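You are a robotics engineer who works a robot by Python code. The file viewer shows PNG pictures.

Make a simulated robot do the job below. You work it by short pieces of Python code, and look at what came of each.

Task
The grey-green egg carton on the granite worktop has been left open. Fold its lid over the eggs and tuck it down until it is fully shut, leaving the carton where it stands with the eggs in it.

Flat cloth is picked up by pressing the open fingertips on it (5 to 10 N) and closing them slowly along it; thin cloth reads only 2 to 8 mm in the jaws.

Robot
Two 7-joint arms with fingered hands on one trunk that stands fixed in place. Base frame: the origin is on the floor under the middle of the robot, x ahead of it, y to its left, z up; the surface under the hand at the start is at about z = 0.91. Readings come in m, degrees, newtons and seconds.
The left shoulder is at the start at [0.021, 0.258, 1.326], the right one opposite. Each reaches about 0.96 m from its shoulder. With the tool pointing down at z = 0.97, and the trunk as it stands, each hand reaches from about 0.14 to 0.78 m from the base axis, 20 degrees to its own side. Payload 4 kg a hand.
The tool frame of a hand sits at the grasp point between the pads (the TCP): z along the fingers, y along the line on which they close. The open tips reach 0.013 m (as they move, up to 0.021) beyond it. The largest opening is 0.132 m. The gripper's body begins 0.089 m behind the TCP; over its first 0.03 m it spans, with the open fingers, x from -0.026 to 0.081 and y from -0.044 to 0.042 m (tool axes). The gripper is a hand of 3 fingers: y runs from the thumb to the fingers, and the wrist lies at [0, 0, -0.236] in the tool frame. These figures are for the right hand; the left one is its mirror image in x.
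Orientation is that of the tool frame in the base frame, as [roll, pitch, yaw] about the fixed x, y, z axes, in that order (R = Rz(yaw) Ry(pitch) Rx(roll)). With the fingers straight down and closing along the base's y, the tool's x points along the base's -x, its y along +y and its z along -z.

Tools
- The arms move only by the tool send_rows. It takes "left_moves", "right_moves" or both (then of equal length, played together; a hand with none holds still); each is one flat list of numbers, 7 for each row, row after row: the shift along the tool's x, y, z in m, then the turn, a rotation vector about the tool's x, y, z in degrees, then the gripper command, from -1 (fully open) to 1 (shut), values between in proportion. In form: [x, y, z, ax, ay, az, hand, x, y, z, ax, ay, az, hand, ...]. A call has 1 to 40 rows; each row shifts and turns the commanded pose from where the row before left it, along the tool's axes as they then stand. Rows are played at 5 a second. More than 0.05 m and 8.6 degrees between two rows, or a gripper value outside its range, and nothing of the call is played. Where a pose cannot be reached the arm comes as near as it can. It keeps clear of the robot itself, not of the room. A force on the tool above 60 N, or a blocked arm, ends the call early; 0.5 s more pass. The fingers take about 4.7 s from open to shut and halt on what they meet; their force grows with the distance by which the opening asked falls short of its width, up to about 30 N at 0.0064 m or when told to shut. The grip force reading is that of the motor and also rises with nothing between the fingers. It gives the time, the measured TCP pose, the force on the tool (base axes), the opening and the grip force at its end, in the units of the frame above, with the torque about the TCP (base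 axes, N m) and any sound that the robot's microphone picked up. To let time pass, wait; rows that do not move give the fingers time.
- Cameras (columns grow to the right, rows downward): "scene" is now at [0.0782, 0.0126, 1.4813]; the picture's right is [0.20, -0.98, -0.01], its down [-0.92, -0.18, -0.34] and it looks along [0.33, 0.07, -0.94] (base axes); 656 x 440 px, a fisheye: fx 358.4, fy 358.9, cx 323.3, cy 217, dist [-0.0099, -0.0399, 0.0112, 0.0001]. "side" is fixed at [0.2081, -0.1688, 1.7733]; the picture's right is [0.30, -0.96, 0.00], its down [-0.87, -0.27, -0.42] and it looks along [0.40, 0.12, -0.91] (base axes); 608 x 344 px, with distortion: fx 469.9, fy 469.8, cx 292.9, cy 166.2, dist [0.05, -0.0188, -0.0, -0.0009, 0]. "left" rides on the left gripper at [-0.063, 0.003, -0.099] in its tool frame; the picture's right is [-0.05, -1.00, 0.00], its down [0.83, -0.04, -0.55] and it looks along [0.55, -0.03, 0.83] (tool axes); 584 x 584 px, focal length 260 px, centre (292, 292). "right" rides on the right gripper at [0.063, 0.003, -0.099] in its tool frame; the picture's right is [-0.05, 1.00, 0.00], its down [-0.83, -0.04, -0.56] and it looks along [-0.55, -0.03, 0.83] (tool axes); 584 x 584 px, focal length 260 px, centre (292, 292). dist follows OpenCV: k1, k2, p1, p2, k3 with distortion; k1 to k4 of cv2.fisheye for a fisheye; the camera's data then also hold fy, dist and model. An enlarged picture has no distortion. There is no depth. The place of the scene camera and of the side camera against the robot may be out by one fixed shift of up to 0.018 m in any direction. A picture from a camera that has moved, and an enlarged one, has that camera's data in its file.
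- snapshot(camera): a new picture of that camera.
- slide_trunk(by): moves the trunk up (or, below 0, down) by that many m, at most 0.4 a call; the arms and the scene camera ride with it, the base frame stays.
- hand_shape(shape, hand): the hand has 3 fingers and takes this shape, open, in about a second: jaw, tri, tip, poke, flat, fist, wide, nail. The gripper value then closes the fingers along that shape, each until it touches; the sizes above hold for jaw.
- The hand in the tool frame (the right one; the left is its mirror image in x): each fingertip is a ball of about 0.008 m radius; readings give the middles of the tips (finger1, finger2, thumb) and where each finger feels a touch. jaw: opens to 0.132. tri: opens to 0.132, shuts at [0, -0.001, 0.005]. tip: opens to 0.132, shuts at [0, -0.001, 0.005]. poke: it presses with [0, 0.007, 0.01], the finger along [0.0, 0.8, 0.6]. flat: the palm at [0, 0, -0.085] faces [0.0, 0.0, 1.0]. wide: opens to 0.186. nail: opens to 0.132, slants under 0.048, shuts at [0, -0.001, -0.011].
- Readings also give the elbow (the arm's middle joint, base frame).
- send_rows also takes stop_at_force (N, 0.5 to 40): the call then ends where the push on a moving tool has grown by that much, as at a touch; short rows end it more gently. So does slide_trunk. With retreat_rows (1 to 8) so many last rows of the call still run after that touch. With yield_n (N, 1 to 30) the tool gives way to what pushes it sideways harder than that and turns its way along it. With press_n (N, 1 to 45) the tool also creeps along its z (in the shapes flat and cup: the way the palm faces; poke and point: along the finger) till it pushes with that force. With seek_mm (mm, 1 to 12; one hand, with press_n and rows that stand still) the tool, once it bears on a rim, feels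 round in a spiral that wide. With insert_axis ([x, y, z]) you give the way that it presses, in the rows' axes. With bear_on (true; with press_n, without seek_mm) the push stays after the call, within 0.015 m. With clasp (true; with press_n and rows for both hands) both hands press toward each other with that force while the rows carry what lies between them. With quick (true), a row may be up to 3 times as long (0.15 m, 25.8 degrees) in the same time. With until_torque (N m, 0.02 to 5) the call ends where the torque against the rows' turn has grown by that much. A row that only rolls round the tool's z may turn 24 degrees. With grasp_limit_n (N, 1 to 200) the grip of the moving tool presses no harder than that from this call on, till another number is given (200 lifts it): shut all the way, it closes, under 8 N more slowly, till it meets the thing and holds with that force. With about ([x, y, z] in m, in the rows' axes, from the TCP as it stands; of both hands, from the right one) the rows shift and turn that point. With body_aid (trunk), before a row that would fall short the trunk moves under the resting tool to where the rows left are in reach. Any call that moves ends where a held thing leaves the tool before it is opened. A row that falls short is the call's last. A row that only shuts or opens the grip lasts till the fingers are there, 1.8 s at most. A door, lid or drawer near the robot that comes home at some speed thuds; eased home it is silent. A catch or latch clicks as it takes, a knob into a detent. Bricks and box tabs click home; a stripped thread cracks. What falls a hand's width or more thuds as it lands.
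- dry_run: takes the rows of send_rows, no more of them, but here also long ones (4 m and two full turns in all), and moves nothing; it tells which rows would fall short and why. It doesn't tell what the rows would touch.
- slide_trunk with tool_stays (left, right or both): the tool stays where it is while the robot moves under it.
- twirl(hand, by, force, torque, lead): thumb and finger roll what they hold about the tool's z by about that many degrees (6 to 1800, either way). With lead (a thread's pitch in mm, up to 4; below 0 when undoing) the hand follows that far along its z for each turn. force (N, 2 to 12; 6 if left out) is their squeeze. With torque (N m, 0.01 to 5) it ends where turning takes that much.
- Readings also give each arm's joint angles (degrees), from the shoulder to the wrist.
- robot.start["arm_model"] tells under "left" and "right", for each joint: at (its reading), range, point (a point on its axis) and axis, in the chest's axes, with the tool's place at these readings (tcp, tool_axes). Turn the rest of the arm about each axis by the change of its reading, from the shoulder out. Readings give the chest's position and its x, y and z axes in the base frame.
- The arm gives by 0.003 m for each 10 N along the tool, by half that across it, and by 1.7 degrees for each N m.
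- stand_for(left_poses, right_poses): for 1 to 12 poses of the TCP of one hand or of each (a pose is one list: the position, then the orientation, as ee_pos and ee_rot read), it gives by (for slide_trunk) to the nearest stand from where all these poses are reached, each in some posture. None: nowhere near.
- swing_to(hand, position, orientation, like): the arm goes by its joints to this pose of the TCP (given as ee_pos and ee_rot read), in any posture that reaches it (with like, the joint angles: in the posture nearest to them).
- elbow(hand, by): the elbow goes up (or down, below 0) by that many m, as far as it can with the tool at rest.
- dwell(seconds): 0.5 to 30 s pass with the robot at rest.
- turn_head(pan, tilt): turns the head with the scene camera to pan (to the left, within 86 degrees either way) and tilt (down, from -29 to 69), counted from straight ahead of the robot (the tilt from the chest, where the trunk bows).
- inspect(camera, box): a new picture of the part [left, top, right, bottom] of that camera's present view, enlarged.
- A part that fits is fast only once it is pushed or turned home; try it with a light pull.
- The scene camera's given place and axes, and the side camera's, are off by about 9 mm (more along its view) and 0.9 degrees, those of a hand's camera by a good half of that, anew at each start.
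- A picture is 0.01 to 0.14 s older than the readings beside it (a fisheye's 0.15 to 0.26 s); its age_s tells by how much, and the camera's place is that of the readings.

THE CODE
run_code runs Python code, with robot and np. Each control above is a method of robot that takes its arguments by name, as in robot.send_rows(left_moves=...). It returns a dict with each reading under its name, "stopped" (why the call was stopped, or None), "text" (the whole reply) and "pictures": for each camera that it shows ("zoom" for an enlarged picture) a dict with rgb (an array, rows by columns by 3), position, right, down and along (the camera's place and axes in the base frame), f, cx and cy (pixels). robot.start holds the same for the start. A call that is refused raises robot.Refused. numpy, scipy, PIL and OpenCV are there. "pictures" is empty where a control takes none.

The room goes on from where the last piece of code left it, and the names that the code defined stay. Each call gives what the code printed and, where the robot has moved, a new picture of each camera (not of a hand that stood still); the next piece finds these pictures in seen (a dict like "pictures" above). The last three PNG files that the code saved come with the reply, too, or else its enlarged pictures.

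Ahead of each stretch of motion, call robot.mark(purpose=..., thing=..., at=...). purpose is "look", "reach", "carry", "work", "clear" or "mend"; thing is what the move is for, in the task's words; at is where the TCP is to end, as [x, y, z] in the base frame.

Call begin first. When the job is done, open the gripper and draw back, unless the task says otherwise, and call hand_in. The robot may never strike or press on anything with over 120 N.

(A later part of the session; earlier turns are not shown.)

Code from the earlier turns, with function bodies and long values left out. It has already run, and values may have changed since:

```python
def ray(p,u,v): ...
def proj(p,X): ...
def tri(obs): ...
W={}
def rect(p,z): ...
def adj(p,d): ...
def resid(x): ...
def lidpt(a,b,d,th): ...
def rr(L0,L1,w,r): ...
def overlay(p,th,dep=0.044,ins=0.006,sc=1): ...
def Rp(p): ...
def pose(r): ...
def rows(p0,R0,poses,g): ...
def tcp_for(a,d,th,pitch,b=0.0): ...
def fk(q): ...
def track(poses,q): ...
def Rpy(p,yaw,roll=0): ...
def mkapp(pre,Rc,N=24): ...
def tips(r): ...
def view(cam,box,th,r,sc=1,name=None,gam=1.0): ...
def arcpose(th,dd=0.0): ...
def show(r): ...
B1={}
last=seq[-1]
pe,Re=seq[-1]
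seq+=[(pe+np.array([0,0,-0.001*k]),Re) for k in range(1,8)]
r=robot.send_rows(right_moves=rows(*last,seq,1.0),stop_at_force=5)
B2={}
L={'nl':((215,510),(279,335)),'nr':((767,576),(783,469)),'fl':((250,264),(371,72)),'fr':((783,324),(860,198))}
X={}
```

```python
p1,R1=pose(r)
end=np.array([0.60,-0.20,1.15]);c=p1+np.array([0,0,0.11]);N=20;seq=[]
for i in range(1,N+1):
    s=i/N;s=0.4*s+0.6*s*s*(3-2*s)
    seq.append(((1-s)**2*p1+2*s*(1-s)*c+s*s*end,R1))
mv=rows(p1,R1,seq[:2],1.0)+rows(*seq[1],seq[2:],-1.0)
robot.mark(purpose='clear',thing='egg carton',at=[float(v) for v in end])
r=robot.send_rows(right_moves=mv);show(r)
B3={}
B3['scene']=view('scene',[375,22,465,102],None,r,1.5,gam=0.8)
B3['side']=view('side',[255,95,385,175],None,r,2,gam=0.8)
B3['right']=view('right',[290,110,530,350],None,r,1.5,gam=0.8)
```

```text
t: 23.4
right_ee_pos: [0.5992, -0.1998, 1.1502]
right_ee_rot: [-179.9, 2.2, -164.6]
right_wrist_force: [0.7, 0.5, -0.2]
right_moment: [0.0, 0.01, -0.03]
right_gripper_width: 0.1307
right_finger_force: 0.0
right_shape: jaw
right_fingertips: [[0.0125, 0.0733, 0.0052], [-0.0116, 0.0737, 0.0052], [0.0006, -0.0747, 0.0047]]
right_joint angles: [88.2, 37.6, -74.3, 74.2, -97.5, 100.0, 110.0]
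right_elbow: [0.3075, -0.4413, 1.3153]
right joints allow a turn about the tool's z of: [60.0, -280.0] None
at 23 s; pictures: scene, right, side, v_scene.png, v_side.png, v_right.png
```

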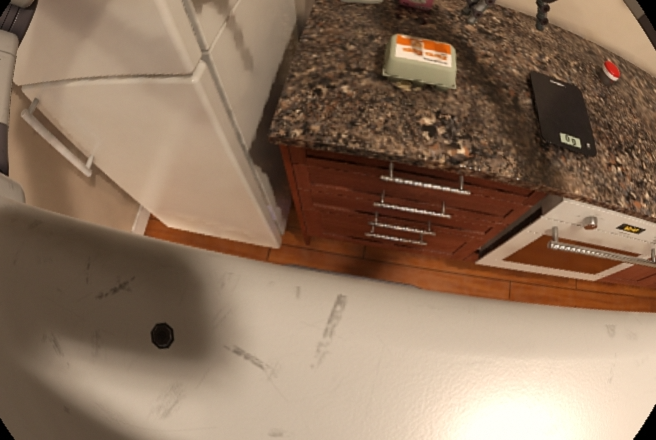

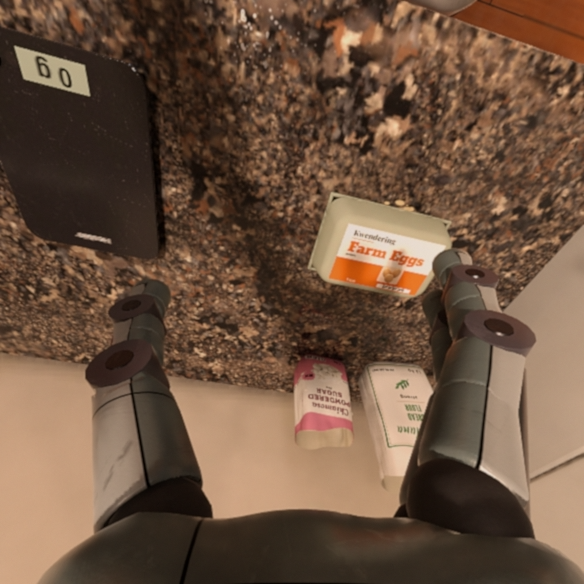

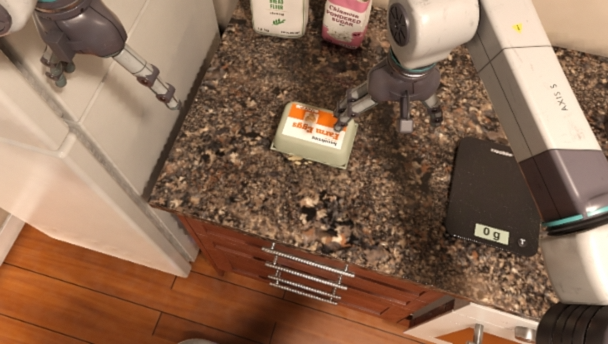

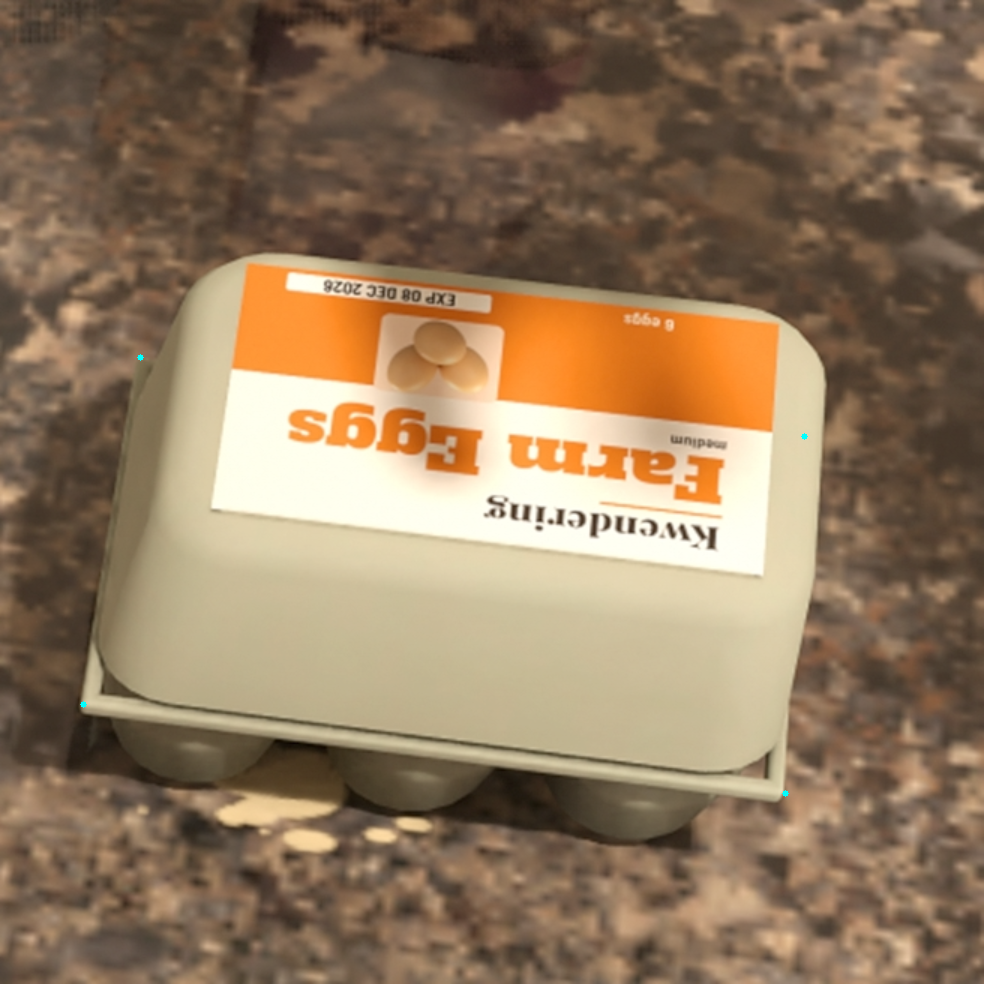

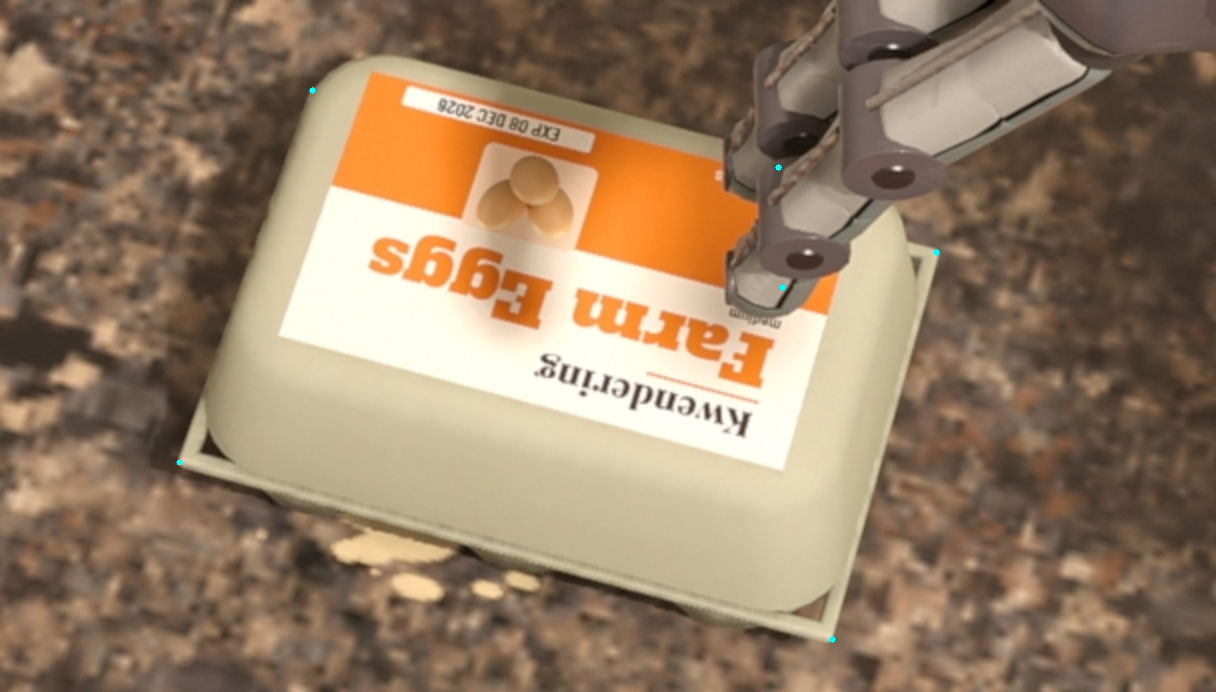

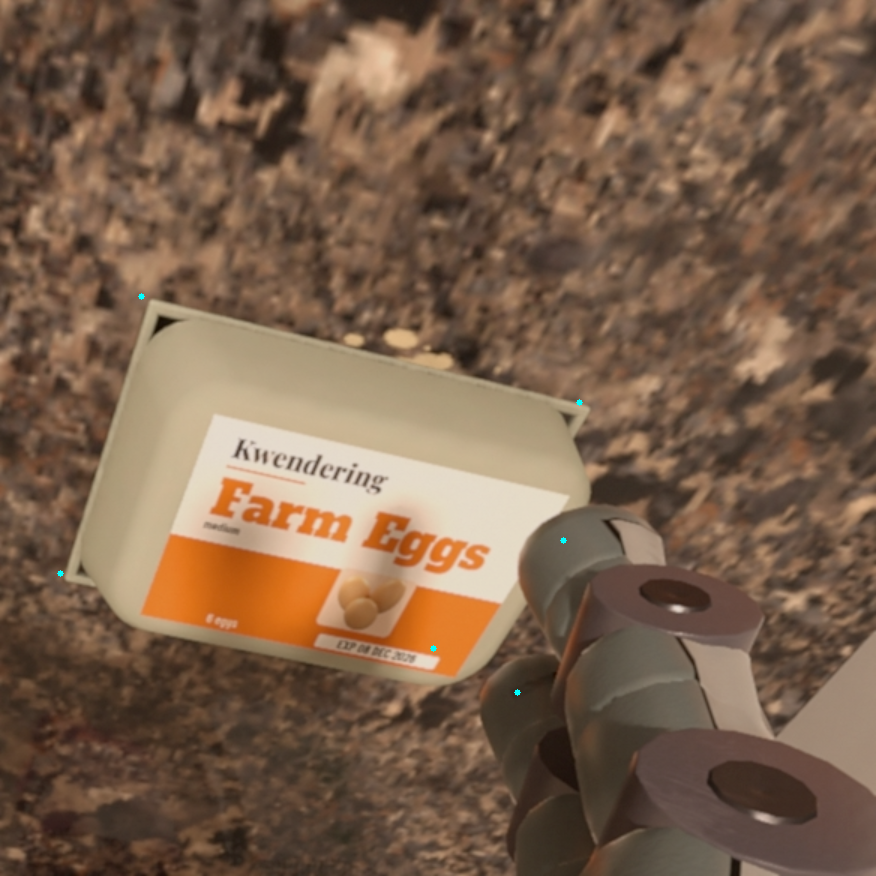

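Request:
hand_in()

```text
Handed in.
```

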